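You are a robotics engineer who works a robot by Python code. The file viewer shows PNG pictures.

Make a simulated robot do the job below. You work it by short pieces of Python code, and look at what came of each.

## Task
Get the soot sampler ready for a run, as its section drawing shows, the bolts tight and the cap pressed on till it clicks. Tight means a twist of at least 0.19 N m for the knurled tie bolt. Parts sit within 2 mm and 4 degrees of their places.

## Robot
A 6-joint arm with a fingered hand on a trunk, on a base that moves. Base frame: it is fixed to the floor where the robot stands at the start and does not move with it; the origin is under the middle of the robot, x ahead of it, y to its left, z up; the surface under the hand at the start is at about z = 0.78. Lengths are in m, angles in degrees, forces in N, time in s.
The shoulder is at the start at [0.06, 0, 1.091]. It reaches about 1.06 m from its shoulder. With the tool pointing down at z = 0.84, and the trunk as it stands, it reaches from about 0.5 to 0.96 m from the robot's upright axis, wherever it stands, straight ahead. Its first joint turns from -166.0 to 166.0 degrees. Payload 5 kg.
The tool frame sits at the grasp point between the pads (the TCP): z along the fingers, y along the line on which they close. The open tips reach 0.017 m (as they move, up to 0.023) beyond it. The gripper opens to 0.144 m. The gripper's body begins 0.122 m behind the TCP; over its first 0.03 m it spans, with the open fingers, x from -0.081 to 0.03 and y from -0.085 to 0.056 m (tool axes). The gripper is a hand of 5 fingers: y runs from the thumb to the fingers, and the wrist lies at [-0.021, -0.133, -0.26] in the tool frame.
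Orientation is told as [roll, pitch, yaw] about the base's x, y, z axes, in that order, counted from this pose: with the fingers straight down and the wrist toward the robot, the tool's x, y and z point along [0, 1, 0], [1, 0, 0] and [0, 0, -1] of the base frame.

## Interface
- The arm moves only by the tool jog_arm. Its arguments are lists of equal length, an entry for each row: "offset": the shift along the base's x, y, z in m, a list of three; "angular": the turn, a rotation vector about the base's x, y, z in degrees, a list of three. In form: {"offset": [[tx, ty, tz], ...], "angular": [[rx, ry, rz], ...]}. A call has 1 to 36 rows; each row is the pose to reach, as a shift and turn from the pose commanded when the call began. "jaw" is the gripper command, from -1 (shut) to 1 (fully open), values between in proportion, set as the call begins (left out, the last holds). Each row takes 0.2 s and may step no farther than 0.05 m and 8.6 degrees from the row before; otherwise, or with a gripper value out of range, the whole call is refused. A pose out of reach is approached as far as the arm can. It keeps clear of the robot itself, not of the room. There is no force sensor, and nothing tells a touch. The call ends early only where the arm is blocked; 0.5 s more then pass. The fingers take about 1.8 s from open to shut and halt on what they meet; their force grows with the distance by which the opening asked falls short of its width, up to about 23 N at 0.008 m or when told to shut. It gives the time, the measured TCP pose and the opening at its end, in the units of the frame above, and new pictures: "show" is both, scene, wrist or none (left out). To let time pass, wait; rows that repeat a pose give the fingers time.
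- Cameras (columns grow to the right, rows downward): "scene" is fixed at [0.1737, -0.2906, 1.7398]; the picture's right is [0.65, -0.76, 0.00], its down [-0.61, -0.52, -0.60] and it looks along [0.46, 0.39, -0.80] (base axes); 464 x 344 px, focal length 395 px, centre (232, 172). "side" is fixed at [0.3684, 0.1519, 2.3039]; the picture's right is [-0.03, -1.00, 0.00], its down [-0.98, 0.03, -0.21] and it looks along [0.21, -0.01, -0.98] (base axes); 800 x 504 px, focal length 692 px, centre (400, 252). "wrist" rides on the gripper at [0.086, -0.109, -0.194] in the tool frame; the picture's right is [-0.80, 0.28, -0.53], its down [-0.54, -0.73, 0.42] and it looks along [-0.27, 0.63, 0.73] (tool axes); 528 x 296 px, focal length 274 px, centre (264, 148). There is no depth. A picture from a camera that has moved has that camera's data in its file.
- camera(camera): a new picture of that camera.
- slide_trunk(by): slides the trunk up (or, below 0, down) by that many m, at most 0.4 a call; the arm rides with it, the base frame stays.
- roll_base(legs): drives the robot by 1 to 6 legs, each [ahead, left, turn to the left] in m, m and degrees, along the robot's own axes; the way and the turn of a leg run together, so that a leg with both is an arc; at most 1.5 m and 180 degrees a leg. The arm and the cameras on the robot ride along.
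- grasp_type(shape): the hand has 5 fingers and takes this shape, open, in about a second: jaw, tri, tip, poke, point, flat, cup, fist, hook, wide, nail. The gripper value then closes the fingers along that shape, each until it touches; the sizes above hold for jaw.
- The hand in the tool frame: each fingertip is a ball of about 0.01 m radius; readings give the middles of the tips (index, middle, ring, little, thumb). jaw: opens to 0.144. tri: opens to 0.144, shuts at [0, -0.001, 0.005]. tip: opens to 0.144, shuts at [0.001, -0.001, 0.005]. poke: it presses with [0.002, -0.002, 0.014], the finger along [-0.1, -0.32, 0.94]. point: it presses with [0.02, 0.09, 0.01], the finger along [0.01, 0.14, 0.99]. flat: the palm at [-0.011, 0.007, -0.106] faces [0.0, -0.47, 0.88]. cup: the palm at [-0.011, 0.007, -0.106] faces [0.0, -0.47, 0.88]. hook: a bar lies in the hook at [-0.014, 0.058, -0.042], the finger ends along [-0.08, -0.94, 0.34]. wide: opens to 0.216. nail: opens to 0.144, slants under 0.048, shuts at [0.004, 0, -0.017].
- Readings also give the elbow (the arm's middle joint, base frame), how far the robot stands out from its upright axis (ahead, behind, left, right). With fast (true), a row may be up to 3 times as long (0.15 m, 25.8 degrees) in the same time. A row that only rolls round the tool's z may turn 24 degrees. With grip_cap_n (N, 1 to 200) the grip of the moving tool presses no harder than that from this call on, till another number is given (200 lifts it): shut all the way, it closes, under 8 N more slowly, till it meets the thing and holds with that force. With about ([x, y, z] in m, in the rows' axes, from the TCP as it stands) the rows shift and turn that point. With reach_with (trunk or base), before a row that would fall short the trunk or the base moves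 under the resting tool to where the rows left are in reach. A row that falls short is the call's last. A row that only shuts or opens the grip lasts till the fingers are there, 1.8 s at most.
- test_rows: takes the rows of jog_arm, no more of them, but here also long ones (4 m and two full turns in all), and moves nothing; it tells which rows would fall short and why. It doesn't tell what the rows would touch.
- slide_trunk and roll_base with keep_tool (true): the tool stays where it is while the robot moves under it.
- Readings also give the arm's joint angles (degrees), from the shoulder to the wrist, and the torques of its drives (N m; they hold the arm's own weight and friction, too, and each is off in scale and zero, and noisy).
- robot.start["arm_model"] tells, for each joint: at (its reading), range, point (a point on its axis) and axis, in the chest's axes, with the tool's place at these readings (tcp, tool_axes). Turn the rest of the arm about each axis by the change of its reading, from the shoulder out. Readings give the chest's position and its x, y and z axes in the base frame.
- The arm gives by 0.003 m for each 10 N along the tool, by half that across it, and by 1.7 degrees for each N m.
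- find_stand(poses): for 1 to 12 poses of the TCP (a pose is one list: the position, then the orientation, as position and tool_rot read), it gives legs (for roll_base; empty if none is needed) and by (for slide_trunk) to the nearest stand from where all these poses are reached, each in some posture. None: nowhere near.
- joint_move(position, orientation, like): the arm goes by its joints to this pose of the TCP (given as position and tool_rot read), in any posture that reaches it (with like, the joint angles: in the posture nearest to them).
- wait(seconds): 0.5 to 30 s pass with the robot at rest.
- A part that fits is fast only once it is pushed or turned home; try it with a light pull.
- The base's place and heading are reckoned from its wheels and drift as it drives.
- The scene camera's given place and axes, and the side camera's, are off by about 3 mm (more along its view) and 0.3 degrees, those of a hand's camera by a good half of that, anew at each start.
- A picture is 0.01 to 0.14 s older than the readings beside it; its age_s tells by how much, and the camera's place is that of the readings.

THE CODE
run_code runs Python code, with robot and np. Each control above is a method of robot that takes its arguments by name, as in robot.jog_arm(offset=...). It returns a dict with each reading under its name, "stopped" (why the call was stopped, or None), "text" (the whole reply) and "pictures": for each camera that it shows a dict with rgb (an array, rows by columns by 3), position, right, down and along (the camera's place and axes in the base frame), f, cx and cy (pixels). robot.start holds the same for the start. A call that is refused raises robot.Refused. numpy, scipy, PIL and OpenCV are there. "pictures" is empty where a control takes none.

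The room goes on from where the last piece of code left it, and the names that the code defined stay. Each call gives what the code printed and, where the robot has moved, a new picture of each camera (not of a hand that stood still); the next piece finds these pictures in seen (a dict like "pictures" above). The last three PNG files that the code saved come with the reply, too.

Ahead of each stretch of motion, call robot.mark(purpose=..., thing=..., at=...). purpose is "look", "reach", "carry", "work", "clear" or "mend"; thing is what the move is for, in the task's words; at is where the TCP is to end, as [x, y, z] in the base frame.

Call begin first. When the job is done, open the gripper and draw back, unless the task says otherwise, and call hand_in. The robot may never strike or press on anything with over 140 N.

Request:
begin()

```text
The code runs in /workdir/runs/start0.
clock: 0.0
position: [0.3944, -0.2251, 1.0065]
tool_rot: [0.0, 0.1, 0.0]
grip_width: 0.1434
shape: jaw
fingertips: [[0.0091, 0.0807, 0.005], [-0.0159, 0.0817, 0.0066], [-0.0388, 0.0825, -0.0006], [-0.0606, 0.0795, -0.0258], [0.0004, -0.0835, 0.0028]]
joint angles: [50.7, -15.0, 0.0, 135.8, 30.4, 49.5, -92.2]
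joint torques: [0.43, -11.42, -1.84, -16.58, 1.81, 0.18, -0.14]
elbow: [0.025, 0.0397, 1.4417]
trunk travel left (down, up): [-0.5, 0.09]
robot x, y, heading: [0.0033, 0.0015, 0.1]
stands out: [0.503, 0.319, 0.319, 0.319]
chest position: [0.0007, 0.0003, 1.0917]
chest axes: [[1.0, 0.0, -0.0001], [0.0, 1.0, 0.0001], [0.0001, -0.0001, 1.0]]
at 0 s; pictures: scene, wrist, side
```

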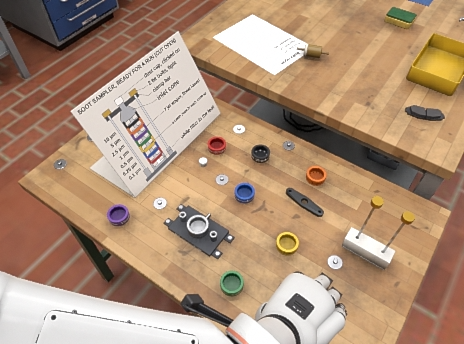

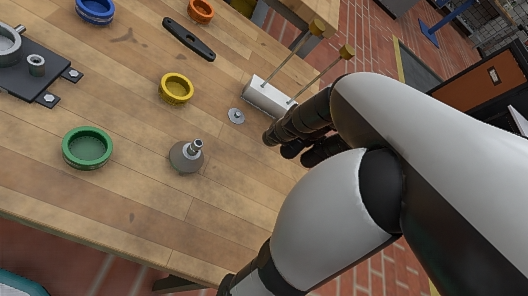

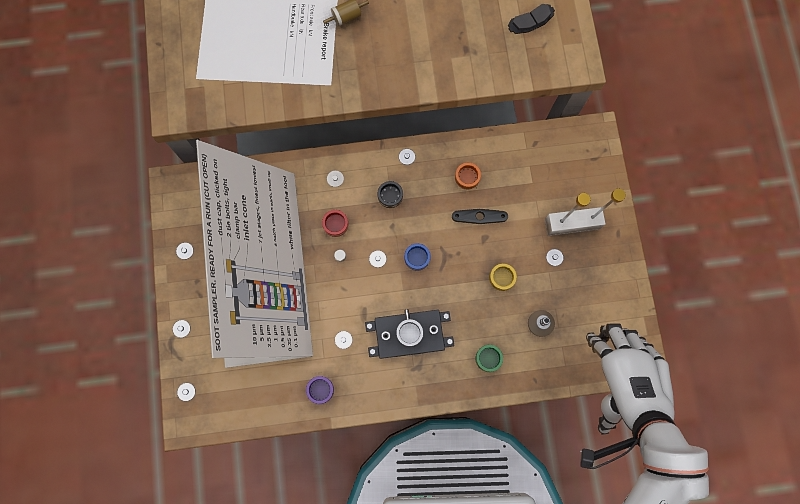

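```python
from PIL import Image
import cv2, json
print(robot.start.keys())
P=robot.start['pictures']
for k,v in P.items():
    print(k,{a:(b if a!='rgb' else b.shape) for a,b in v.items()})
def crop(img,box,s,name,rot=0):
    im=Image.fromarray(img).crop(box)
    im=im.resize((int(im.width*s),int(im.height*s)),Image.LANCZOS)
    if rot: im=im.rotate(rot,expand=True)
    im.save(name)
crop(P['scene']['rgb'],(60,20,240,200),6,'a.png')
crop(P['side']['rgb'],(180,130,330,380),5,'b.png',rot=-90)
crop(P['side']['rgb'],(290,130,650,420),4,'c.png')
print(robot.start['arm_model'])
```

```text
dict_keys(['stopped', 'text', 'clock', 'position', 'tool_rot', 'grip_width', 'shape', 'fingertips', 'joint angles', 'joint torques', 'elbow', 'trunk travel left (down, up)', 'robot x, y, heading', 'stands out', 'chest position', 'chest axes', 'pictures', 'arm_model'])
scene {'position': array([ 0.1737, -0.2906,  1.7398]), 'right': array([ 0.65  , -0.7599,  0.    ]), 'down': array([-0.606 , -0.5183, -0.6034]), 'along': array([ 0.4586,  0.3923, -0.7974]), 'f': 394.8, 'cx': 232.0, 'cy': 172.0, 'age_s': 0.037, 'rgb': (344, 464, 3)}
wrist {'position': array([ 0.2873, -0.1388,  1.2004]), 'right': array([ 0.2839, -0.797 ,  0.5331]), 'down': array([-0.7261, -0.5418, -0.4232]), 'along': array([ 0.6262, -0.2671, -0.7325]), 'f': 274.5, 'cx': 264.0, 'cy': 148.0, 'age_s': 0.032, 'rgb': (296, 528, 3)}
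side {'position': array([0.3684, 0.1519, 2.3039]), 'right': array([-0.0303, -0.9995,  0.    ]), 'down': array([-0.9773,  0.0296, -0.2096]), 'along': array([ 0.2095, -0.0063, -0.9778]), 'f': 692.4, 'cx': 400.0, 'cy': 252.0, 'age_s': 0.054, 'rgb': (504, 800, 3)}
{'at': [50.72, -14.96, 0.0, 135.78, 30.45, 49.54, -92.2], 'range': [[-164.0, 164.0], [-84.0, 118.0], [0.0, 0.0], [2.0, 147.0], [-164.0, 164.0], [-164.0, 164.0], [-172.0, 172.0]], 'point': [[0.0599, 0.0, -0.1714], [0.0599, 0.0001, 0.0003], [0.0425, 0.0213, 0.1028], [0.0259, 0.0415, 0.3521], [0.11, -0.0613, 0.3185], [0.2617, -0.2468, 0.1756], [0.3038, -0.2468, 0.1196]], 'axis': [[0.0001, -0.0001, -1.0], [0.7741, 0.6331, 0.0001], [0.0, 0.0, 0.0], [0.7741, 0.6331, 0.0001], [0.5438, -0.6648, -0.5122], [0.9921, -0.0339, 0.1207], [0.6013, -0.0007, -0.799]], 'slides': [False, False, False, False, False, False, False], 'tcp': [0.3949, -0.2257, -0.0847], 'tool_axes': [[0.0007, 1.0, -0.0004], [1.0, -0.0007, -0.0006], [-0.0006, -0.0004, -1.0]]}
at 0 s; pictures: a.png, b.png, c.png
```

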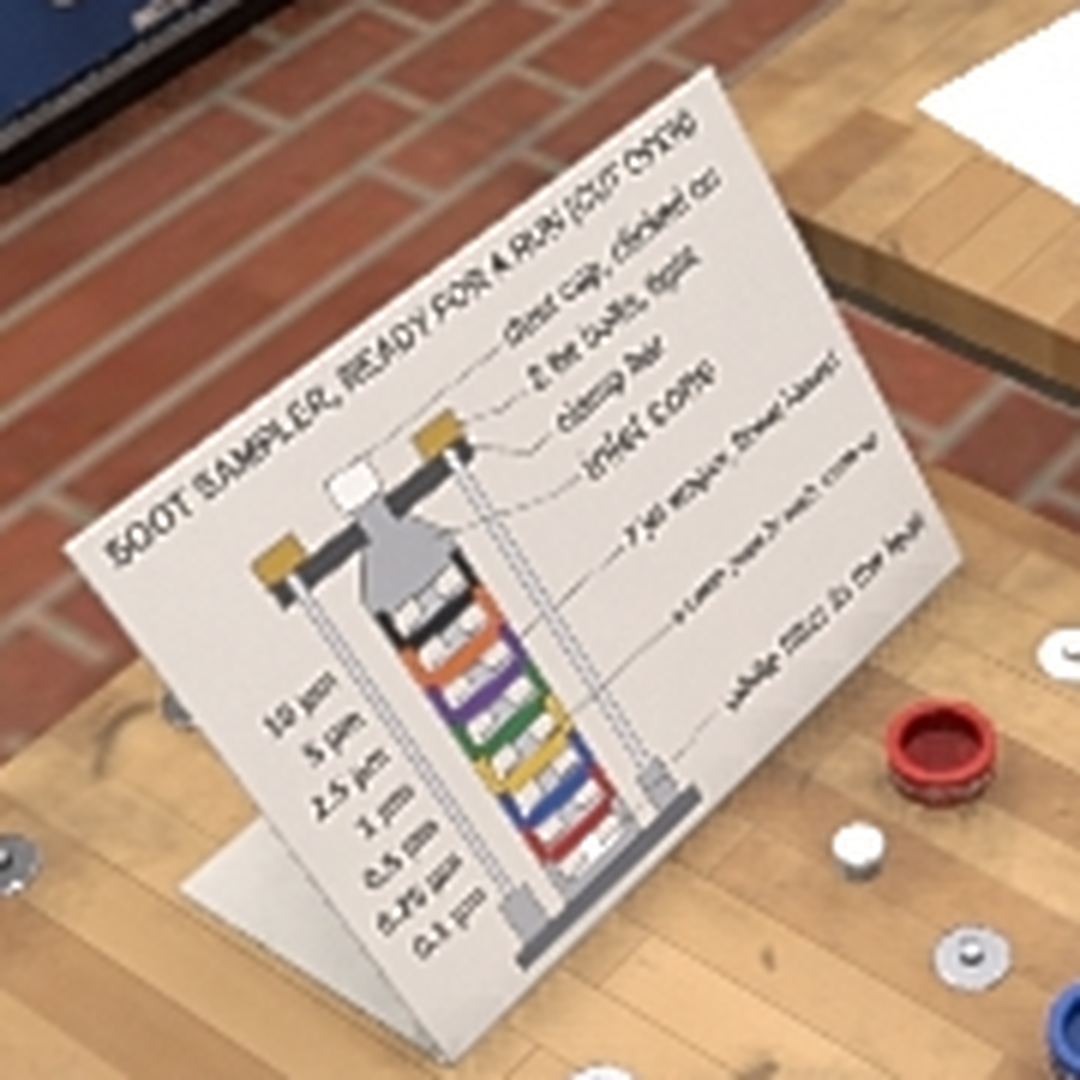

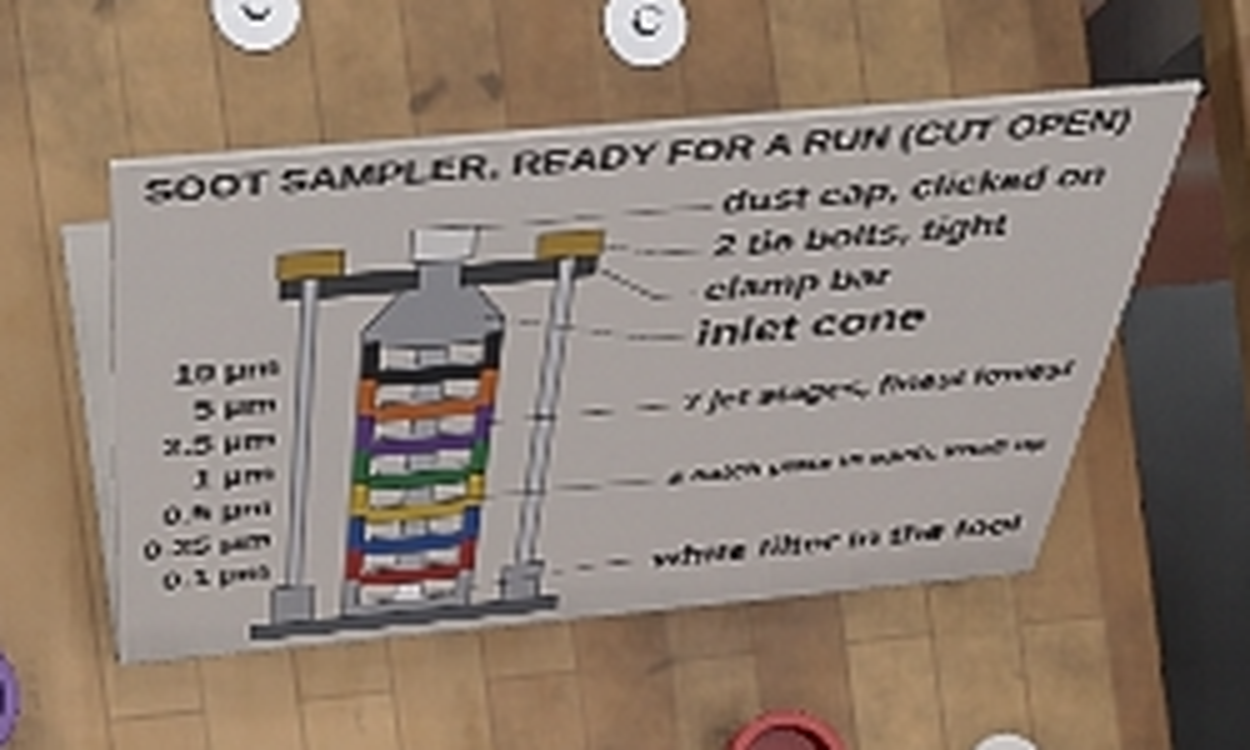

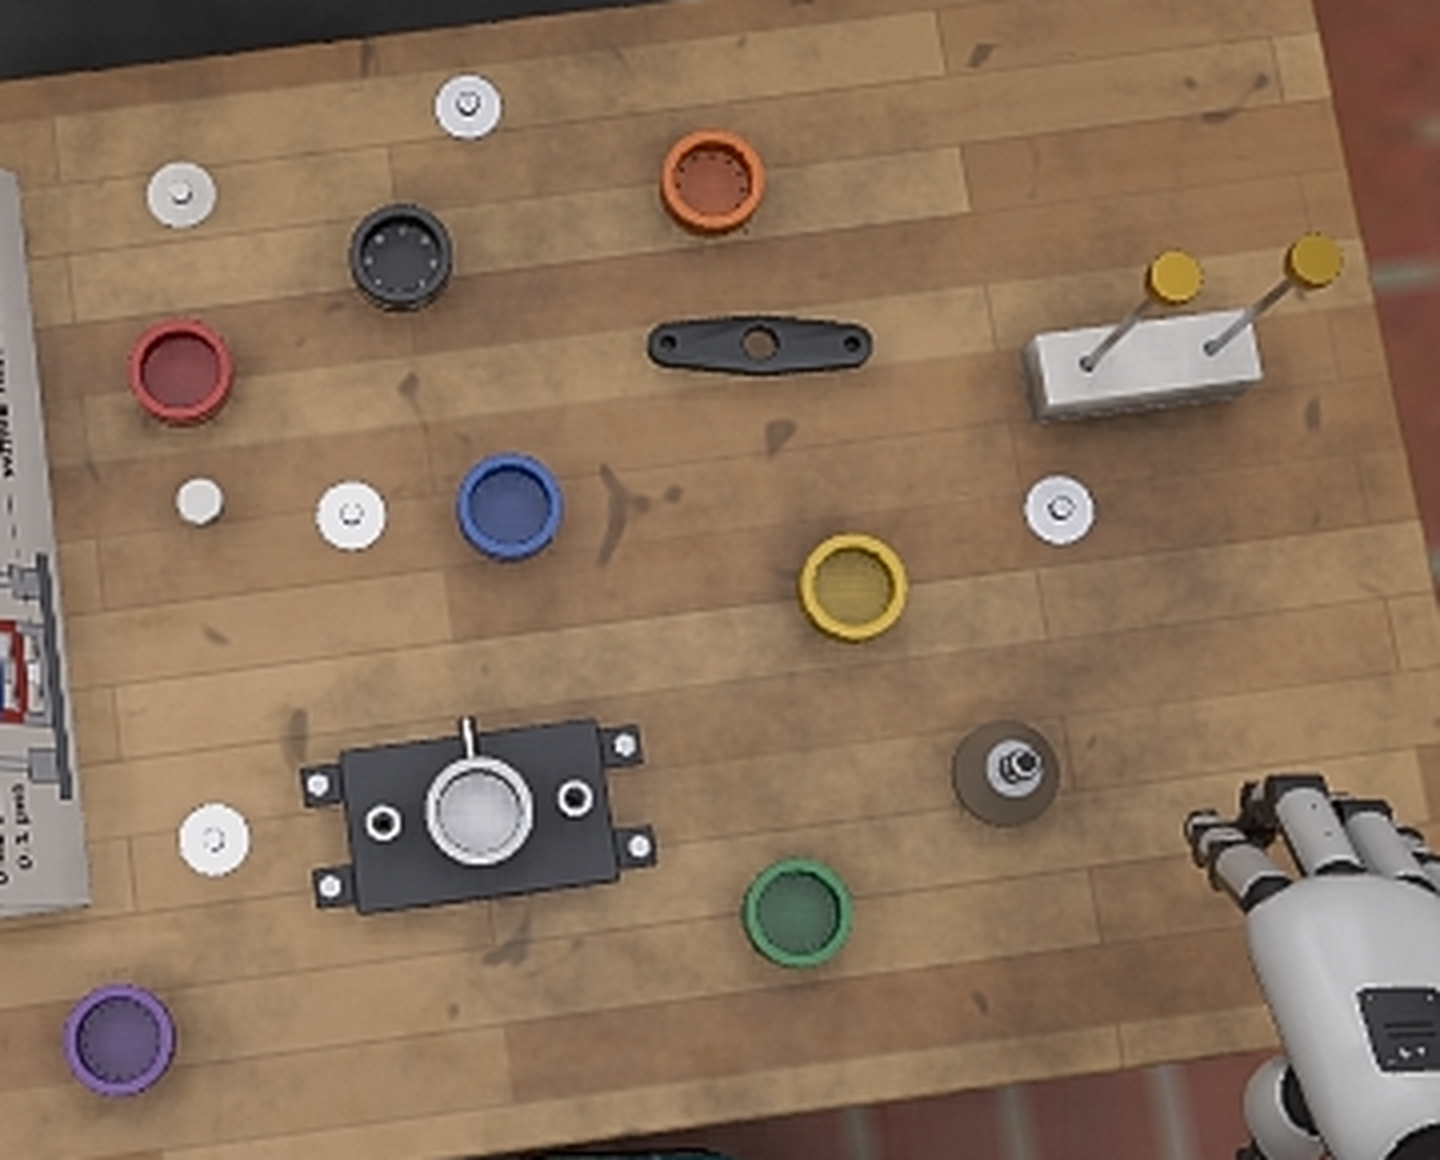

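```python
import time
def shots(cam,n=4):
    ims=[];
    for i in range(n):
        r=robot.camera(camera=cam); p=r['pictures'][cam]; ims.append(p['rgb'].astype(float))
    p=dict(p); p['std']=np.std(ims,0).mean(); p['rgb']=np.clip(np.mean(ims,0),0,255).astype(np.uint8)
    return p
S0=shots('side',6);C0=shots('scene',6);W0=shots('wrist',6)
print(S0['std'],C0['std'],W0['std'])
for p in (S0,C0,W0): print(p['position'],p['right'],p['down'],p['along'])
crop(C0['rgb'],(140,110,440,320),5,'a.png')
crop(W0['rgb'],(0,0,370,200),4,'b.png')
# rectify the drawing from side
src=np.float32([[212.5,357.5],[196.5,140],[298,164],[312,356]])
dst=np.float32([[0,0],[1400,0],[1400,1000],[0,1000]])
H=cv2.getPerspectiveTransform(src-0.5,dst)
Image.fromarray(cv2.warpPerspective(S0['rgb'],H,(1400,1000),flags=cv2.INTER_CUBIC)).save('c.png')
```

```text
0.6634661084687541 0.7328246927795953 3.8333816200701074
[0.3684 0.1519 2.3039] [-0.0303 -0.9995  0.    ] [-0.9773  0.0296 -0.2096] [ 0.2095 -0.0063 -0.9778]
[ 0.1737 -0.2906  1.7398] [ 0.65   -0.7599  0.    ] [-0.606  -0.5183 -0.6034] [ 0.4586  0.3923 -0.7974]
[ 0.2873 -0.1388  1.2004] [ 0.2839 -0.797   0.5331] [-0.7261 -0.5418 -0.4232] [ 0.6262 -0.2671 -0.7325]
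at 0 s; pictures: a.png, b.png, c.png
```

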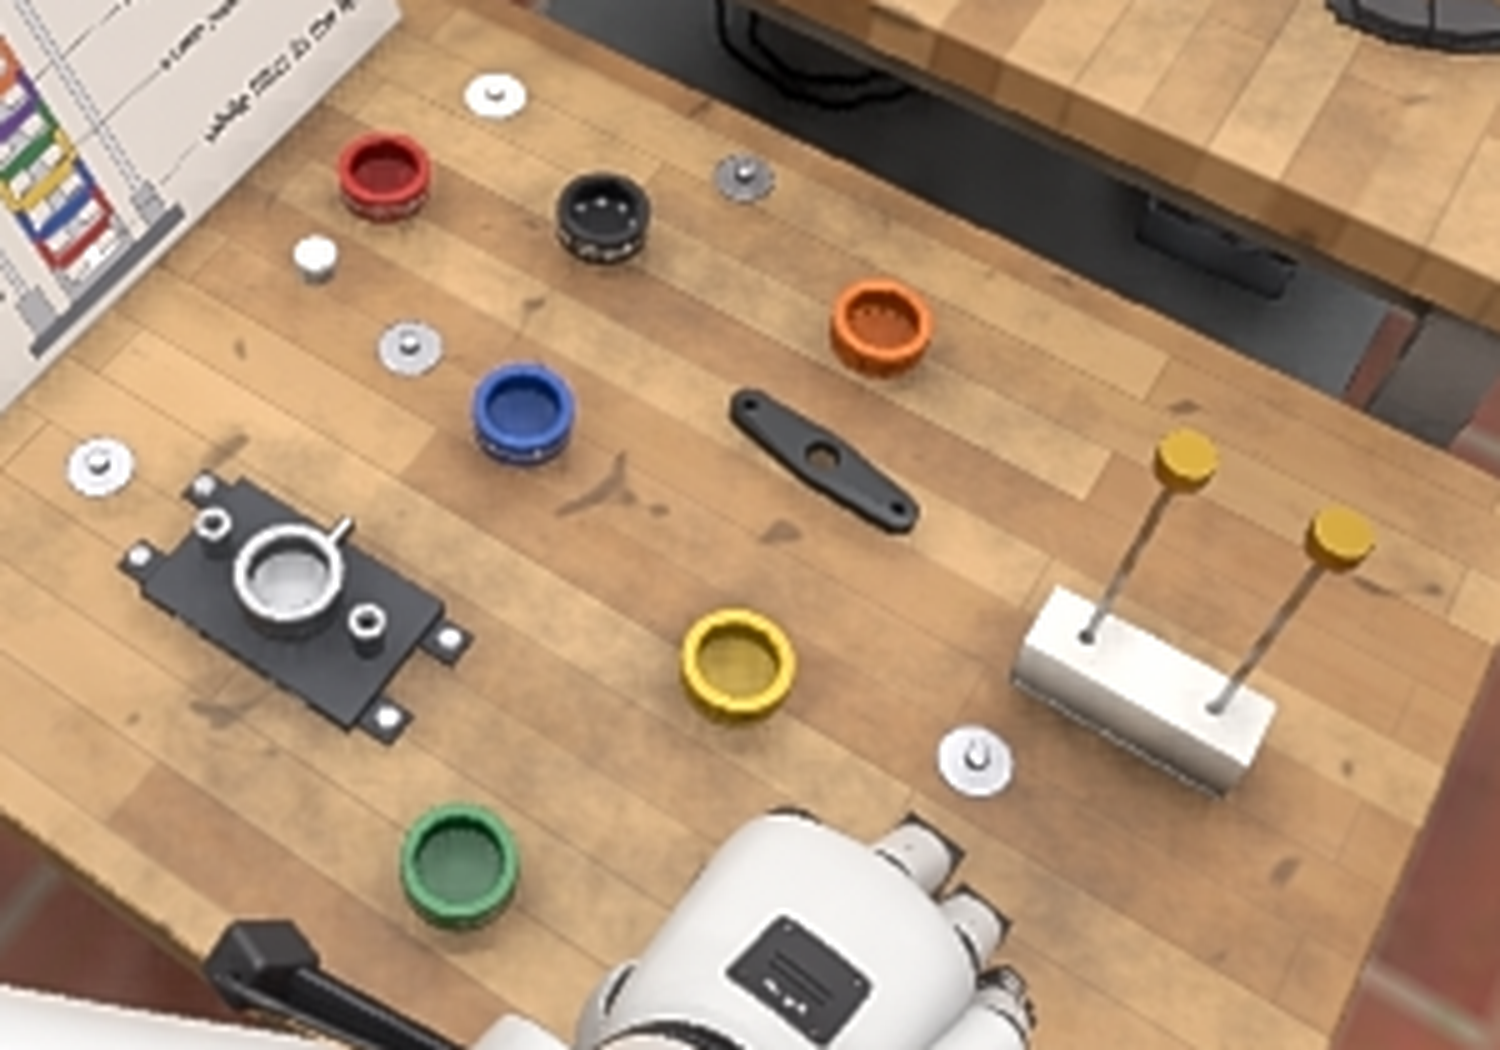

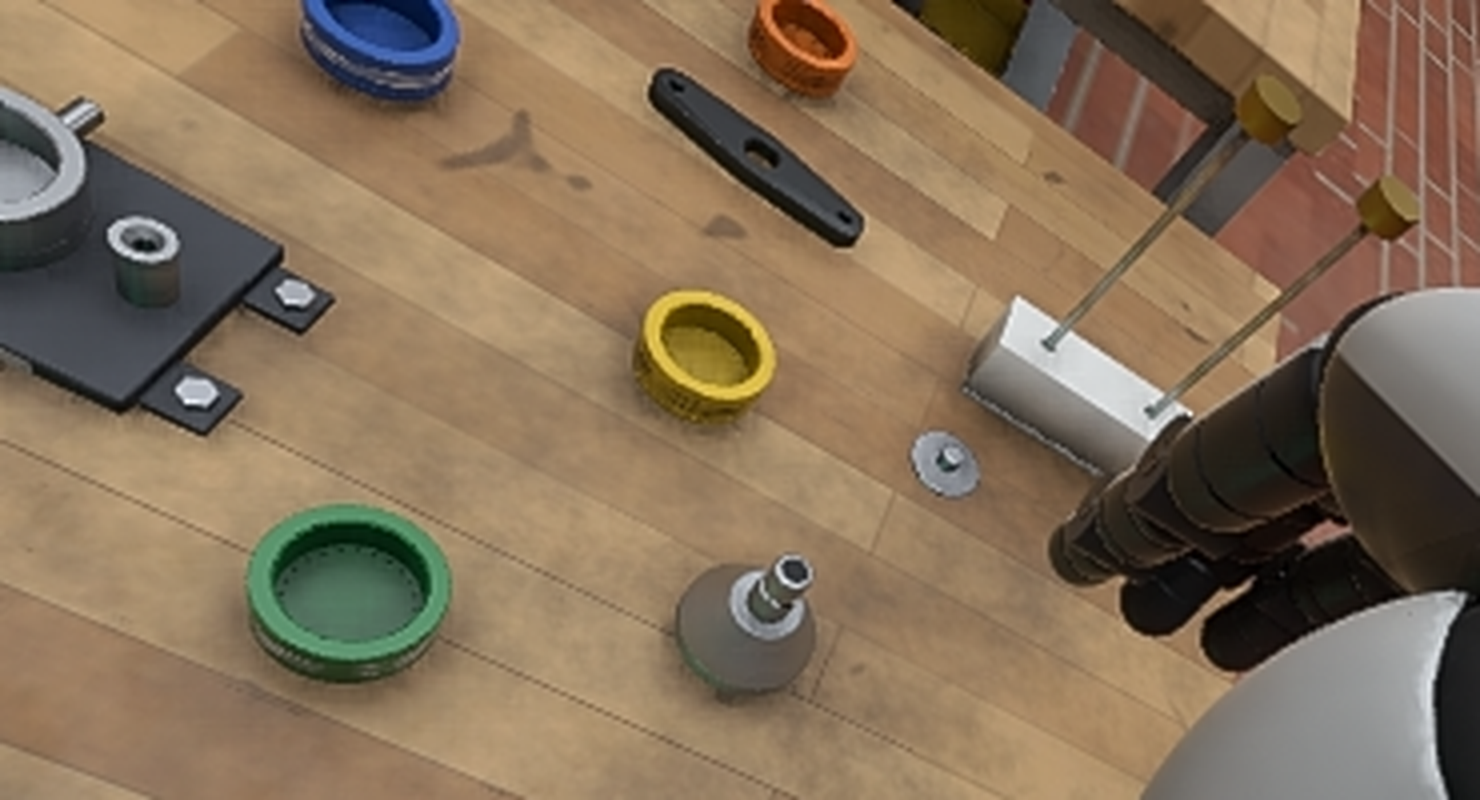

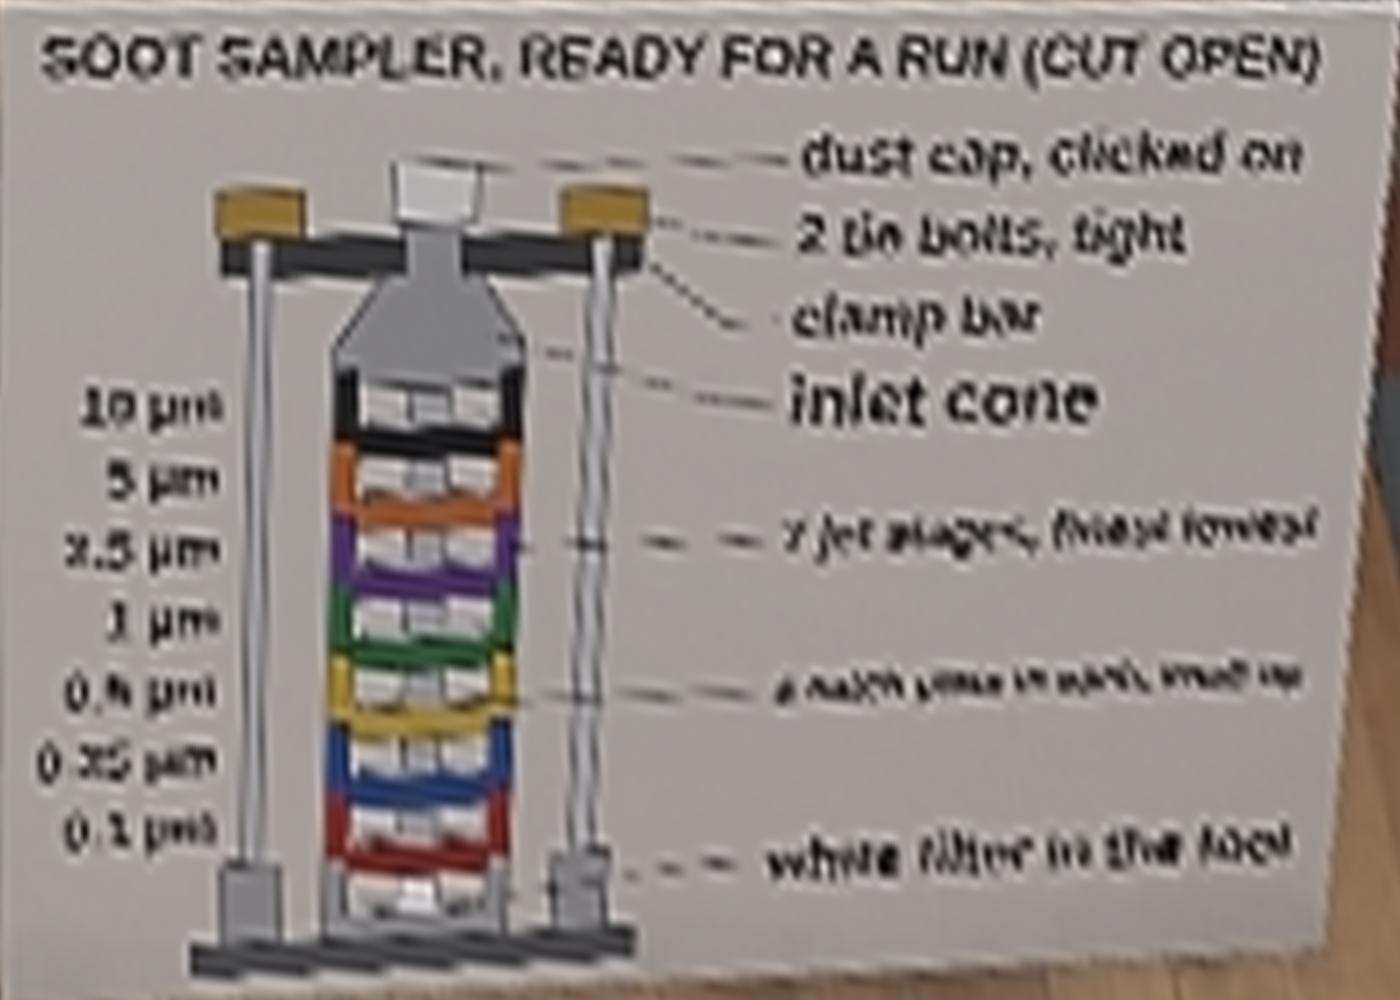

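```python
from scipy.spatial.transform import Rotation as Rot
from scipy.optimize import least_squares
def ray(p,uv):
    d=p['along']+p['right']*(uv[0]-p['cx'])/p['f']+p['down']*(uv[1]-p['cy'])/p['f']
    return d/np.linalg.norm(d)
def proj(p,X):
    d=np.asarray(X,float)-p['position']; z=d@p['along']
    return np.stack([p['cx']+p['f']*(d@p['right'])/z,p['cy']+p['f']*(d@p['down'])/z],-1)
def onz(p,uv,z):
    d=ray(p,uv); return p['position']+d*(z-p['position'][2])/d[2]
def tri(*obs):
    A=np.zeros((3,3));b=np.zeros(3)
    for p,uv in obs:
        d=ray(p,uv);M=np.eye(3)-np.outer(d,d);A+=M;b+=M@p['position']
    X=np.linalg.solve(A,b)
    return X,[np.round(proj(p,X)-uv,2) for p,uv in obs]
sd=lambda x,y:(290+x/4,130+y/4)
sc=lambda x,y:(140+x/5,110+y/5)
wr=lambda x,y:(x/4,y/4)
obs={'red':[(S0,sd(181,369)),(C0,sc(385,167))],
'black':[(S0,sd(401,254)),(C0,sc(603,208))],
'orange':[(S0,sd(713,179)),(C0,sc(882,318)),(W0,wr(805,33))],
'blue':[(S0,sd(510,505)),(C0,sc(523,405))],
'yellow':[(S0,sd(854,586)),(C0,sc(738,659)),(W0,wr(709,344))],
'green':[(S0,sd(799,912)),(C0,sc(459,857)),(W0,wr(350,583))],
'foot':[(S0,sd(479,810)),(C0,sc(288,571))],
'postR':[(S0,sd(575,798)),(C0,sc(367,621)),(W0,wr(143,242))],
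'postL':[(S0,sd(383,822)),(C0,sc(213,523))],
'nutRF':[(S0,sd(625,745)),(C0,sc(451,637)),(W0,wr(294,293))],
'nutRN':[(S0,sd(639,846)),(C0,sc(386,717)),(W0,wr(196,391))],
'pl_R':[(S0,sd(1059,510)),(C0,sc(975,761)),(W0,wr(945,464))],
'pl_Rk':[(S0,sd(1061,507)),(C0,sc(977,751)),(W0,wr(952,454))],
'filter':[(S0,sd(181,195)),(C0,sc(495,96))],
'cap':[(S0,sd(199,500)),(C0,sc(315,255))],
'barc':[(S0,sd(760,343)),(C0,sc(822,456)),(W0,wr(762,153))],
'barL':[(S0,sd(668,342)),(C0,sc(750,404)),(W0,wr(677,87))],
'barR':[(S0,sd(853,344)),(C0,sc(898,508)),(W0,wr(845,219))],
'bolt1':[(S0,sd(1177,275)),(C0,sc(1187,455)),(W0,wr(1278,100))],
'bolt2':[(S0,sd(1316,258)),(C0,sc(1341,532)),(W0,wr(1399,200))],
'hole1':[(S0,sd(1087,365)),(C0,sc(1087,637)),(W0,wr(1048,345))],
'hole2':[(S0,sd(1211,349)),(C0,sc(1214,709)),(W0,wr(1151,411))],
'conetop':[(S0,sd(1025,763)),(W0,wr(793,572))],
}
for k,o in obs.items():
    X,e=tri(*o); print(k,np.round(X,4),e)
```

```text
red [0.7663 0.2832 0.7998] [array([ 0.86, -1.34]), array([-1.11,  0.3 ])]
black [0.8296 0.158  0.7995] [array([ 0.9 , -1.21]), array([-1.1 ,  0.26])]
orange [ 0.8678 -0.0207  0.8021] [array([ 0.97, -1.23]), array([-1.5 ,  0.17]), array([0.41, 0.25])]
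blue [0.6828 0.1016 0.7995] [array([ 0.86, -1.29]), array([-1.18,  0.3 ])]
yellow [ 0.6305 -0.0867  0.8039] [array([ 1.29, -1.25]), array([-1.48, -0.36]), array([-0.08,  0.74])]
green [ 0.4546 -0.0457  0.7997] [array([ 0.82, -1.34]), array([-1.23,  0.04]), array([-0.18,  0.55])]
foot [0.5133 0.1252 0.8074] [array([ 0.58, -1.13]), array([-0.99,  0.3 ])]
postR [0.518  0.0726 0.8117] [array([ 0.97, -1.25]), array([-1.19, -0.29]), array([-0.17,  0.96])]
postL [0.5085 0.1772 0.8071] [array([ 0.56, -1.14]), array([-0.96,  0.3 ])]
nutRF [0.5492 0.0422 0.7859] [array([ 1.1 , -1.42]), array([-1.47, -0.24]), array([0.07, 0.88])]
nutRN [0.4934 0.0374 0.7847] [array([ 0.93, -1.18]), array([-0.98, -0.45]), array([-0.56,  1.14])]
pl_R [ 0.6745 -0.2091  0.78  ] [array([ 1.66, -1.25]), array([-1.65, -0.47]), array([-0.27,  0.58])]
pl_Rk [ 0.6743 -0.2081  0.7899] [array([ 1.66, -1.3 ]), array([-1.67, -0.28]), array([-0.28,  0.4 ])]
filter [0.8763 0.2842 0.7755] [array([ 0.86, -1.23]), array([-1.03,  0.26])]
cap [0.6932 0.2756 0.7868] [array([ 0.67, -1.13]), array([-0.93,  0.25])]
barc [ 0.7736 -0.0447  0.7901] [array([ 1.45, -1.1 ]), array([-1.38, -0.48]), array([-0.18,  0.71])]
barL [0.7761 0.0072 0.7895] [array([ 1.43, -1.21]), array([-1.31, -0.29]), array([-0.28,  0.53])]
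barR [ 0.7716 -0.0973  0.7901] [array([ 1.45, -1.19]), array([-1.42, -0.2 ]), array([-0.2 ,  0.38])]
bolt1 [ 0.7444 -0.2228  1.0026] [array([ 1.5 , -0.87]), array([-1.47, -0.24]), array([-0.26,  0.32])]
bolt2 [ 0.7512 -0.2921  1.0024] [array([ 1.75, -0.99]), array([-1.76, -0.06]), array([-0.27,  0.05])]
hole1 [ 0.7466 -0.2204  0.8253] [array([ 1.74, -1.31]), array([-1.85, -0.26]), array([-0.13,  0.39])]
hole2 [ 0.7529 -0.289   0.8261] [array([ 1.63, -1.09]), array([-1.86, -0.64]), array([-0.01,  0.7 ])]
conetop [ 0.5239 -0.1639  0.8459] [array([ 1.16, -0.34]), array([-1.69, -0.44])]
at 0 s; pictures: none, as the robot has not moved
```

```python
np.set_printoptions(precision=4,suppress=True,linewidth=160)
for k,o in {'signTN':[(S0,(212,357.5)),(C0,(70.5,111.3))],'signTF':[(S0,(196.5,140)),(C0,(178.5,31))],'signBN':[(S0,(312,356)),(C0,(135,197))],'signBF':[(S0,(294,173)),(C0,(220.5,113.5))],'signfoot':[(S0,(225,367)),(C0,(90,168))],
 'plB1':[(S0,(186,392)),(C0,(61,164))],'purple':[(S0,sd(120,1040)),(C0,(118,213.5))]}.items():
    X,e=tri(*o); print(k,X,e)
for uv in [(186,392),(181.5,328),(184.5,251),sd(213,839),sd(351,515),sd(468,106),sd(1059,510),sd(181,195)]: print(uv,onz(S0,uv,0.78))
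for uv in [(149,168),(165,450),(670,383),(614,112)]: print('table',onz(S0,uv,0.778))
AM=robot.start['arm_model']; CH0=np.array(robot.start['chest position'])
R0=np.array([[0,1,0],[1,0,0],[0,0,-1.]]).T
def Rof(rpy): return Rot.from_euler('xyz',rpy,degrees=True).as_matrix()@R0
def rpyof(R): return Rot.from_matrix(R@R0.T).as_euler('xyz',degrees=True)
AX=np.array(AM['axis']);PT=np.array(AM['point']);Q0=np.array(AM['at']);RG=np.array(AM['range'])
TA=Rot.from_matrix(np.array(AM['tool_axes']).T).as_matrix()
def fk(q,chest=None,pts=False):
    chest=CH0 if chest is None else chest
    R=np.eye(3);t=np.zeros(3);P=[]
    for i in range(7):
        P.append(R@PT[i]+t+chest)
        if i==2: continue
        Ri=Rot.from_rotvec(AX[i]/np.linalg.norm(AX[i])*np.radians(q[i]-Q0[i])).as_matrix()
        t=R@(PT[i]-Ri@PT[i])+t; R=R@Ri
    out=(R@np.array(AM['tcp'])+t+chest,R@TA)
    return out+(np.array(P),) if pts else out
IDX=[0,1,3,4,5,6]
def ik(p,R,q0,chest=None):
    def f(x):
        q=np.zeros(7);q[IDX]=x;pp,RR=fk(q,chest)
        return np.r_[pp-p,0.3*Rot.from_matrix(RR@R.T).as_rotvec()]
    s=least_squares(f,np.array(q0)[IDX],x_scale=57.)
    q=np.zeros(7);q[IDX]=s.x
    return q,np.linalg.norm(s.fun)
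def sweep(p,yaws,q):
    for y in yaws:
        q,e=ik(np.array(p),Rof([0,0,y]),q); print(y,np.round(q,0),round(e,4),'OK' if np.all(q>=RG[:,0])and np.all(q<=RG[:,1]) else 'LIM')
print('bolt R');sweep([0.518,0.073,1.0],range(0,200,20),Q0);sweep([0.518,0.073,1.0],range(0,-200,-20),Q0)
print('foot');sweep([0.513,0.125,0.81],range(0,100,20),Q0);sweep([0.513,0.125,0.81],range(0,-100,-20),Q0)
```

```text
signTN [0.4564 0.4889 1.0388] [array([ 0.41, -0.99]), array([-0.74,  0.2 ])]
signTF [0.8754 0.5283 1.0406] [array([ 1.02, -1.55]), array([-1.14,  0.32])]
signBN [0.4716 0.3402 0.7765] [array([ 0.49, -1.15]), array([-0.9 ,  0.29])]
signBF [0.8927 0.3801 0.775 ] [array([ 0.64, -0.96]), array([-0.77,  0.2 ])]
signfoot [0.4538 0.531  0.772 ] [array([ 0.47, -1.14]), array([-0.83,  0.26])]
plB1 [0.4039 0.6144 0.7707] [array([ 0.67, -1.7 ]), array([-1.22,  0.39])]
purple [0.398  0.3209 0.797 ] [array([ 0.49, -1.29]), array([-1.02,  0.36])]
(186, 392) [0.4002 0.6129 0.78  ]
(181.5, 328) [0.5386 0.6275 0.78  ]
(184.5, 251) [0.7119 0.627  0.78  ]
(343.25, 339.75) [0.5021 0.2723 0.78  ]
(377.75, 258.75) [0.6809 0.1925 0.78  ]
(407.0, 156.5) [0.9208 0.119  0.78  ]
(554.75, 257.5) [ 0.6717 -0.2051  0.78  ]
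(335.25, 178.75) [0.8719 0.2859 0.78  ]
table [0.9116 0.7166 0.778 ]
table [0.2806 0.6539 0.778 ]
table [ 0.3876 -0.4337  0.778 ]
table [ 1.0172 -0.3721  0.778 ]
bolt R
0 [ -9. -13.   0. 135. -21.  25.  15.] 0.0 OK
20 [ -1. -11.   0. 133.  20.  29. -48.] 0.0 OK
40 [  5.  -6.   0. 128.  32.  44. -87.] 0.0 OK
60 [   7.    1.    0.  121.   29.   60. -111.] 0.0 OK
80 [   8.    8.    0.  113.   20.   76. -130.] 0.0 OK
100 [   6.   15.    0.  104.   10.   91. -147.] 0.0 OK
120 [   3.   20.    0.   96.   -3.  104. -164.] 0.0 OK
140 [  -0.   25.    0.   90.  -16.  116. -183.] 0.0 LIM
160 [  -5.   28.    0.   85.  -29.  126. -201.] 0.0 LIM
180 [  -9.   29.    0.   84.  -42.  131. -219.] 0.0 LIM
0 [ -9. -13.   0. 135. -21.  25.  15.] 0.0 OK
-20 [-17. -11.   0. 133. -51.  39.  57.] 0.0 OK
-40 [-23.  -6.   0. 128. -61.  57.  76.] 0.0 OK
-60 [-25.   1.   0. 121. -63.  73.  87.] 0.0 OK
-80 [-26.   8.   0. 113. -63.  89.  95.] 0.0 OK
-100 [-24.  15.   0. 104. -62. 102. 102.] 0.0 OK
-120 [-21.  20.   0.  96. -60. 114. 108.] 0.0 OK
-140 [-18.  25.   0.  90. -57. 124. 116.] 0.0 OK
-160 [-14.  28.   0.  85. -51. 130. 127.] 0.0 OK
-180 [ -9.  29.   0.  84. -42. 131. 141.] 0.0 OK
foot
0 [-18.  14.   0. 140.  50. -17. -26.] 0.0 OK
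20 [-10.  15.   0. 140. -25. -15.  24.] 0.0 OK
40 [ -4.  17.   0. 136. -73. -25.  54.] 0.0 OK
60 [  0.  22.   0. 129. -95. -38.  63.] 0.0 OK
80 [   1.   26.    0.  120. -108.  -51.   65.] 0.0 OK
0 [-18.  14.   0. 140.  50. -17. -26.] 0.0 OK
-20 [-25.  16.   0. 137.  94. -29. -40.] 0.0 OK
-40 [-30.  20.   0. 131. 121. -43. -38.] 0.0 OK
-60 [-32.  25.   0. 123. 141. -56. -30.] 0.0 OK
-80 [-32.  30.   0. 115. 158. -69. -20.] 0.0 OK
at 0 s; pictures: none, as the robot has not moved
```

```python
SG=np.array([[0.4716,0.3402,0.777],[0.8927,0.3801,0.777],[0.8754,0.5283,1.042],[0.4564,0.4889,1.042]])
uu,vv=np.meshgrid(np.linspace(0,1,43),np.linspace(0,1,31))
SGP=(SG[0]+uu.reshape(-1,1)*(SG[1]-SG[0])+vv.reshape(-1,1)*(SG[3]-SG[0]))
def segd(a,b,P):
    t=np.clip((P-a)@(b-a)/((b-a)@(b-a)),0,1); return np.linalg.norm(P-a-t[:,None]*(b-a),axis=1).min()
def clear(p,R,q,ch,P=SGP):
    _,_,J=fk(q,ch,True)
    d_arm=min(segd(J[3],J[5],P)-0.055,segd(J[5],p+R@np.array([-0.021,-0.04,-0.14]),P)-0.05)
    d_cam=np.linalg.norm(P-(p+R@np.array([0.086,-0.109,-0.194])),axis=1).min()-0.03
    L=(P-p)@R; lo=np.array([-0.082,-0.08,-0.184]);hi=np.array([0.034,0.08,0.014])
    d_h=np.linalg.norm(np.maximum(0,np.maximum(lo-L,L-hi)),axis=1).min()
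    return np.round([d_arm,d_cam,d_h],3)
T={'filter':([0.874,0.285,0.795],[0,-15]),'red':([0.766,0.283,0.8],[0,-20]),'foot':([0.513,0.125,0.82],[-30,-45]),'top':([0.513,0.125,1.0],[-30,-45]),'pl_far':([0.921,0.119,0.795],[-5,-20]),'pl_near':([0.502,0.272,0.795],[-20,-35]),
'green':([0.455,-0.046,0.8],[-45,-60]),'purple':([0.398,0.321,0.8],[-20,-40]),'plR':([0.674,-0.207,0.795],[-30,-45]),'orange':([0.868,-0.021,0.8],[-15,-30]),
'B1':([0.40,0.613,0.795],[0,20]),'B2':([0.539,0.627,0.795],[0,-15]),'B3':([0.712,0.627,0.795],[0,-10,-20]),'B3up':([0.712,0.627,1.08],[0,-10]),'bolt2':([0.751,-0.292,1.06],[-25,-35]),'boltins':([0.518,0.073,1.19],[-30,-45])}
for base in [(-0.02,0.17,0),(-0.02,0.2,0)]:
  ch=CH0+np.array(base);print(base)
  for k,(p,ys) in T.items():
    for y in ys:
        p=np.array(p);R=Rof([0,0,y]);q,e=ik(p,R,[-np.degrees(np.arctan2(p[1]-ch[1],p[0])),20,0,100,-50,45,70],ch)
        print(k,y,np.round(q,0),round(e,4),'OK' if np.all(q>=RG[:,0])and np.all(q<=RG[:,1]) else 'LIM',clear(p,R,q,ch))
```

```text
(-0.02, 0.17, 0)
filter 0 [ -8.  62.   0.  58. -18.  28.   9.] 0.0 OK [0.123 0.072 0.052]
filter -15 [-10.  63.   0.  56. -40.  35.  39.] 0.0 OK [0.114 0.052 0.033]
red 0 [ -9.  45.   0.  89. -32.  12.  33.] 0.0 OK [0.119 0.067 0.044]
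red -20 [-13.  46.   0.  87. -61.  28.  71.] 0.0 OK [0.105 0.042 0.022]
foot -30 [  -0.   14.    0.  139. -112.   21.  127.] 0.0 OK [0.226 0.161 0.149]
foot -45 [ -5.  16.   0. 136. -93.  32. 119.] 0.0 OK [0.216 0.156 0.138]
top -30 [ -0. -10.   0. 132. -47.  35.  50.] 0.0 OK [0.314 0.25  0.229]
top -45 [ -5.  -7.   0. 129. -57.  48.  68.] 0.0 OK [0.304 0.245 0.22 ]
pl_far -5 [  5.  73.   0.  37. -10.  38.  -9.] 0.0 OK [0.268 0.212 0.215]
pl_far -20 [  2.  73.   0.  37. -29.  42.  19.] 0.0 OK [0.258 0.195 0.198]
pl_near -20 [ -21.   19.    0.  137. -110.   28.  132.] 0.0 OK [0.092 0.038 0.02 ]
pl_near -35 [-25.  21.   0. 133. -91.  37. 125.] 0.0 OK [0.082 0.017 0.006]
green -45 [ 24.  16.   0. 141.  52. -20. -24.] 0.0 OK [0.361 0.294 0.31 ]
green -60 [  19.   17.    0.  138. -109.   28.  131.] 0.0 OK [0.341 0.293 0.301]
purple -20 [ -38.   11.    0.  149. -102.   36.  136.] 0.0 LIM [0.101 0.106 0.013]
purple -40 [-42.  15.   0. 142. -80.  46. 131.] 0.0 OK [0.092 0.06  0.029]
plR -30 [ 33.  46.   0.  88.   8.  11. -16.] 0.0 OK [0.504 0.45  0.49 ]
plR -45 [ 30.  46.   0.  88. -47.  16.  50.] 0.0 OK [0.484 0.445 0.481]
orange -15 [14. 63.  0. 54. -8. 29. -6.] 0.0 OK [0.382 0.319 0.337]
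orange -30 [ 12.  63.   0.  54. -32.  34.  27.] 0.0 OK [0.363 0.306 0.323]
B1 0 [-62.  31.   0. 115. -79.  40. 110.] 0.0 OK [0.123 0.243 0.066]
B1 20 [-57.  28.   0. 121. -95.  25. 114.] 0.0 OK [0.105 0.228 0.078]
B2 0 [-50.  41.   0.  96. -71.  37.  91.] 0.0 OK [0.069 0.202 0.067]
B2 -15 [-52.  45.   0.  90. -67.  50.  94.] 0.0 OK [0.095 0.224 0.053]
B3 0 [-39.  59.   0.  63. -52.  40.  58.] 0.0 OK [0.025 0.186 0.052]
B3 -10 [-41.  62.   0.  58. -56.  50.  65.] 0.0 OK [0.035 0.201 0.042]
B3 -20 [-42.  66.   0.  51. -59.  61.  68.] 0.0 OK [0.038 0.214 0.035]
B3up 0 [-39.  46.   0.  45. -46.  72.  26.] 0.0 OK [0.152 0.282 0.034]
B3up -10 [-41.  50.   0.  38. -53.  82.  32.] 0.0 OK [0.156 0.293 0.027]
bolt2 -25 [ 36.  55.   0.  33. -10.  66. -31.] 0.0 OK [0.517 0.663 0.645]
bolt2 -35 [ 34.  52.   0.  37. -17.  63. -16.] 0.0 OK [0.513 0.657 0.638]
boltins -30 [  8. -16.   0. 110. -33.  61.  12.] 0.0 OK [0.455 0.417 0.368]
boltins -45 [  3. -13.   0. 108. -47.  70.  32.] 0.0 OK [0.445 0.413 0.359]
(-0.02, 0.2, 0)
filter 0 [ -5.  61.   0.  59. -15.  27.   5.] 0.0 OK [0.123 0.072 0.052]
filter -15 [ -8.  62.   0.  58. -38.  33.  36.] 0.0 OK [0.114 0.052 0.033]
red 0 [ -6.  44.   0.  90. -25.  11.  24.] 0.0 OK [0.119 0.067 0.044]
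red -20 [-10.  45.   0.  88. -60.  26.  70.] 0.0 OK [0.105 0.042 0.022]
foot -30 [   4.   14.    0.  139. -118.   19.  130.] 0.0 OK [0.226 0.161 0.149]
foot -45 [ -1.  16.   0. 136. -96.  30. 120.] 0.0 OK [0.216 0.156 0.138]
top -30 [  4.  -9.   0. 132. -42.  32.  44.] 0.0 OK [0.314 0.25  0.229]
top -45 [ -1.  -7.   0. 129. -55.  45.  65.] 0.0 OK [0.304 0.245 0.22 ]
pl_far -5 [  7.  74.   0.  35.  -8.  39. -13.] 0.0 OK [0.268 0.212 0.215]
pl_far -20 [  4.  73.   0.  36. -27.  41.  15.] 0.0 OK [0.258 0.195 0.198]
pl_near -20 [ -16.   18.    0.  139. -117.   26.  135.] 0.0 OK [0.092 0.038 0.02 ]
pl_near -35 [-21.  20.   0. 135. -96.  35. 127.] 0.0 OK [0.082 0.017 0.006]
green -45 [ 29.  17.   0. 138.  45. -17. -22.] 0.0 OK [0.361 0.294 0.31 ]
green -60 [  23.   18.    0.  136. -112.   25.  131.] 0.0 OK [0.341 0.293 0.301]
purple -20 [ -33.    9.    0.  151. -108.   34.  139.] 0.0 LIM [0.101 0.106 0.013]
purple -40 [-38.  13.   0. 145. -84.  44. 133.] 0.0 OK [0.092 0.06  0.029]
plR -30 [ 35.  48.   0.  84.  12.  14. -23.] 0.0 OK [0.492 0.45  0.49 ]
plR -45 [ 32.  48.   0.  84. -38.  16.  40.] 0.0 OK [0.474 0.445 0.481]
orange -15 [ 17.  65.   0.  51.  -6.  31. -11.] 0.0 OK [0.366 0.319 0.337]
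orange -30 [ 14.  65.   0.  51. -29.  34.  22.] 0.0 OK [0.35  0.306 0.323]
B1 0 [-60.  29.   0. 120. -83.  38. 114.] 0.0 OK [0.123 0.243 0.066]
B1 20 [ -55.   26.    0.  125. -102.   24.  120.] 0.0 OK [0.105 0.228 0.078]
B2 0 [-48.  39.   0. 101. -74.  34.  95.] 0.0 OK [0.07  0.202 0.067]
B2 -15 [-50.  42.   0.  96. -69.  48.  97.] 0.0 OK [0.097 0.224 0.053]
B3 0 [-37.  56.   0.  69. -53.  37.  61.] 0.0 OK [0.031 0.186 0.052]
B3 -10 [-39.  58.   0.  65. -57.  46.  67.] 0.0 OK [0.043 0.201 0.042]
B3 -20 [-40.  61.   0.  59. -59.  57.  72.] 0.0 OK [0.051 0.214 0.035]
B3up 0 [-37.  41.   0.  53. -44.  67.  27.] 0.0 OK [0.152 0.282 0.034]
B3up -10 [-39.  44.   0.  48. -51.  76.  35.] 0.0 OK [0.156 0.293 0.027]
bolt2 -25 [ 38.  67.   0.  12. -13.  77. -36.] 0.0031 OK [0.478 0.663 0.645]
bolt2 -35 [ 36.  62.   0.  20. -19.  72. -21.] 0.0 OK [0.479 0.657 0.638]
boltins -30 [ 13. -15.   0. 109. -29.  59.   7.] 0.0 OK [0.455 0.417 0.368]
boltins -45 [  7. -13.   0. 108. -44.  67.  28.] 0.0 OK [0.445 0.413 0.359]
at 0 s; pictures: none, as the robot has not moved
```

```python
robot.mark(purpose='reach',thing='white filter',at=[0.874,0.285,0.795])
r=robot.roll_base(legs=[[-0.01,0.18,0]])
print(r['text'])
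W1=shots('wrist',4)
crop(W1['rgb'],(0,0,528,296),3,'a.png')
print(W1['position'],r['pictures']['scene']['position'])
```

```text
clock: 1.8
position: [0.3854, -0.0428, 1.0058]
tool_rot: [0.0, 0.1, 0.0]
grip_width: 0.1434
shape: jaw
fingertips: [[0.0091, 0.0807, 0.005], [-0.0159, 0.0817, 0.0066], [-0.0388, 0.0825, -0.0006], [-0.0606, 0.0795, -0.0258], [0.0004, -0.0835, 0.0028]]
joint angles: [50.7, -15.0, 0.0, 135.8, 30.4, 49.5, -92.2]
joint torques: [0.57, -11.36, -1.72, -16.75, 1.83, 0.2, -0.14]
elbow: [0.0166, 0.224, 1.444]
trunk travel left (down, up): [-0.5, 0.09]
robot x, y, heading: [-0.012, 0.1807, 0.1]
stands out: [0.503, 0.319, 0.319, 0.319]
chest position: [-0.0101, 0.1823, 1.0907]
chest axes: [[1.0, 0.0, -0.0001], [0.0, 1.0, 0.0], [0.0001, 0.0, 1.0]]
[0.2773 0.0444 1.2012] [ 0.1737 -0.2906  1.7398]
at 2 s; pictures: scene, wrist, side, a.png
```

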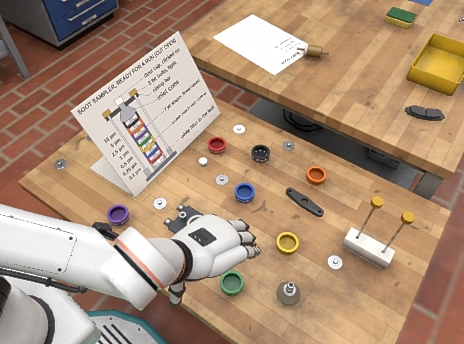

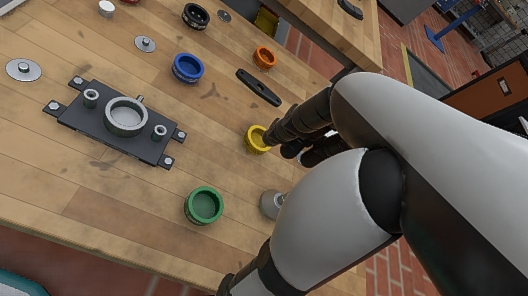

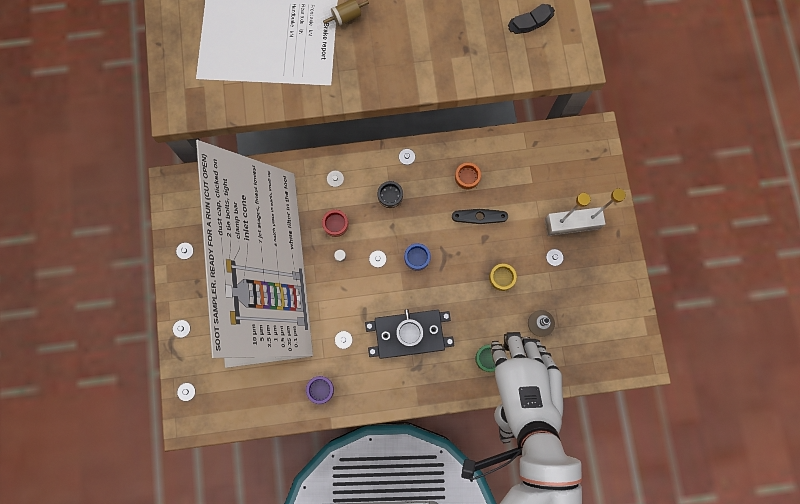

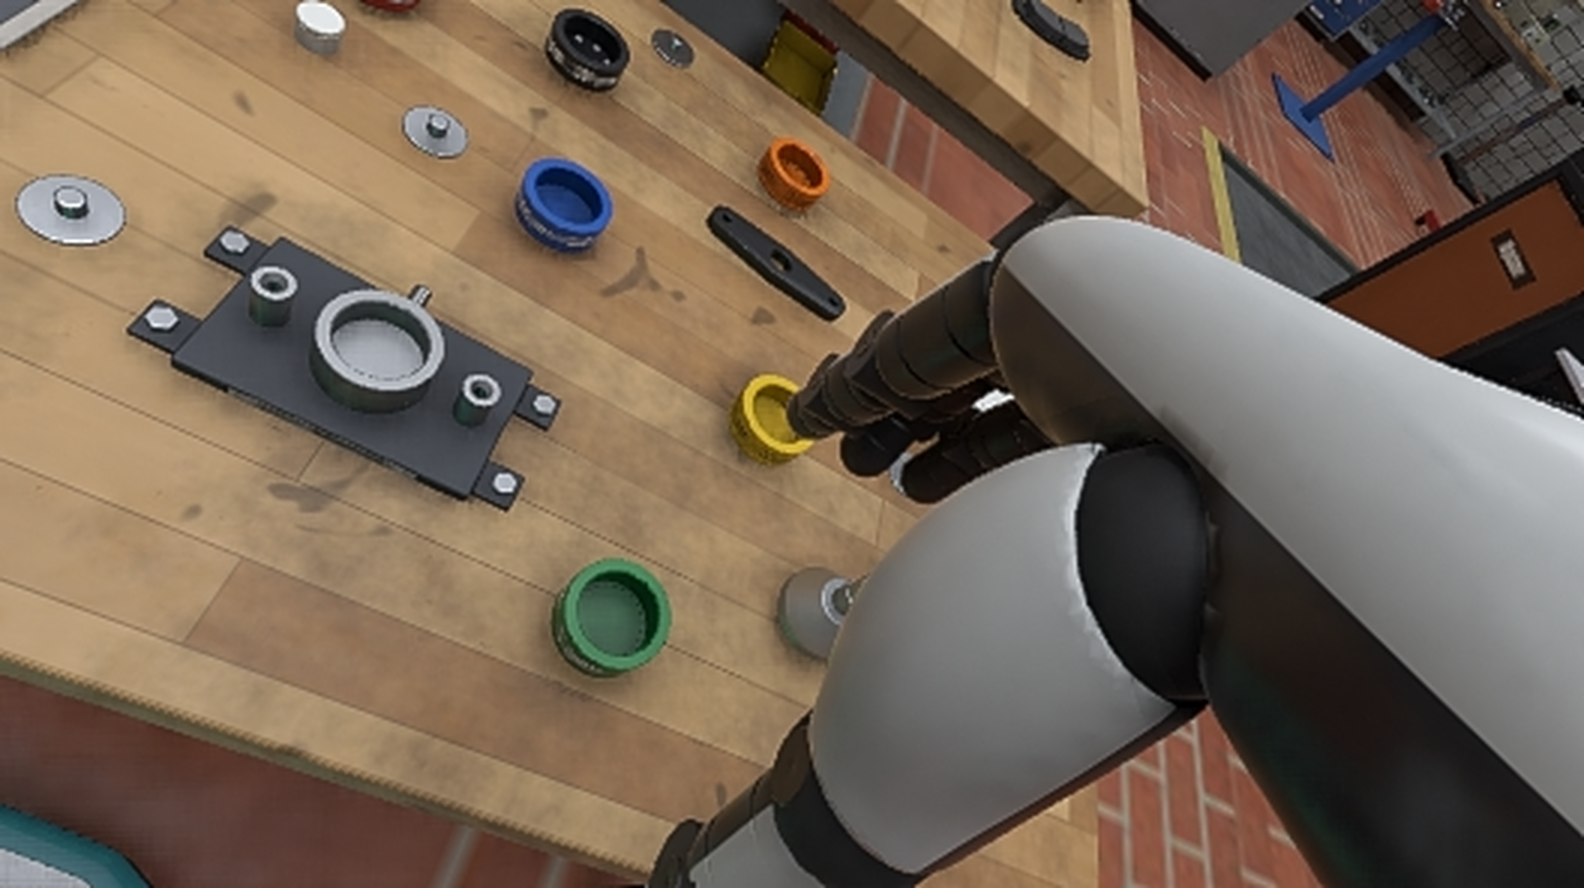

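```python
r=robot.grasp_type(shape='tip')
print(r['text'])
W2=shots('wrist',4);C2=shots('scene',3);S2=shots('side',3)
crop(W2['rgb'],(0,0,528,296),3,'a.png')
crop(C2['rgb'],(130,190,310,330),6,'b.png')
```

```text
clock: 2.7
position: [0.3852, -0.0428, 1.006]
tool_rot: [-0.1, 0.0, -0.1]
grip_width: 0.1362
shape: tip
fingertips: [[0.0007, 0.0815, 0.0036], [-0.0127, -0.006, -0.0609], [-0.0353, -0.0103, -0.0745], [-0.0528, -0.0123, -0.08], [0.0004, -0.0835, 0.0028]]
joint angles: [50.7, -15.1, 0.0, 135.8, 30.5, 49.5, -92.1]
joint torques: [0.23, -10.6, -1.81, -16.59, 1.82, 0.13, -0.2]
elbow: [0.0164, 0.2279, 1.4458]
trunk travel left (down, up): [-0.5, 0.09]
robot x, y, heading: [-0.0121, 0.1808, 0.1]
stands out: [0.488, 0.319, 0.319, 0.319]
chest position: [-0.0102, 0.1823, 1.0907]
chest axes: [[1.0, 0.0, -0.0001], [0.0, 1.0, 0.0], [0.0001, 0.0, 1.0]]
at 5 s; pictures: scene, wrist, side, a.png, b.png
```

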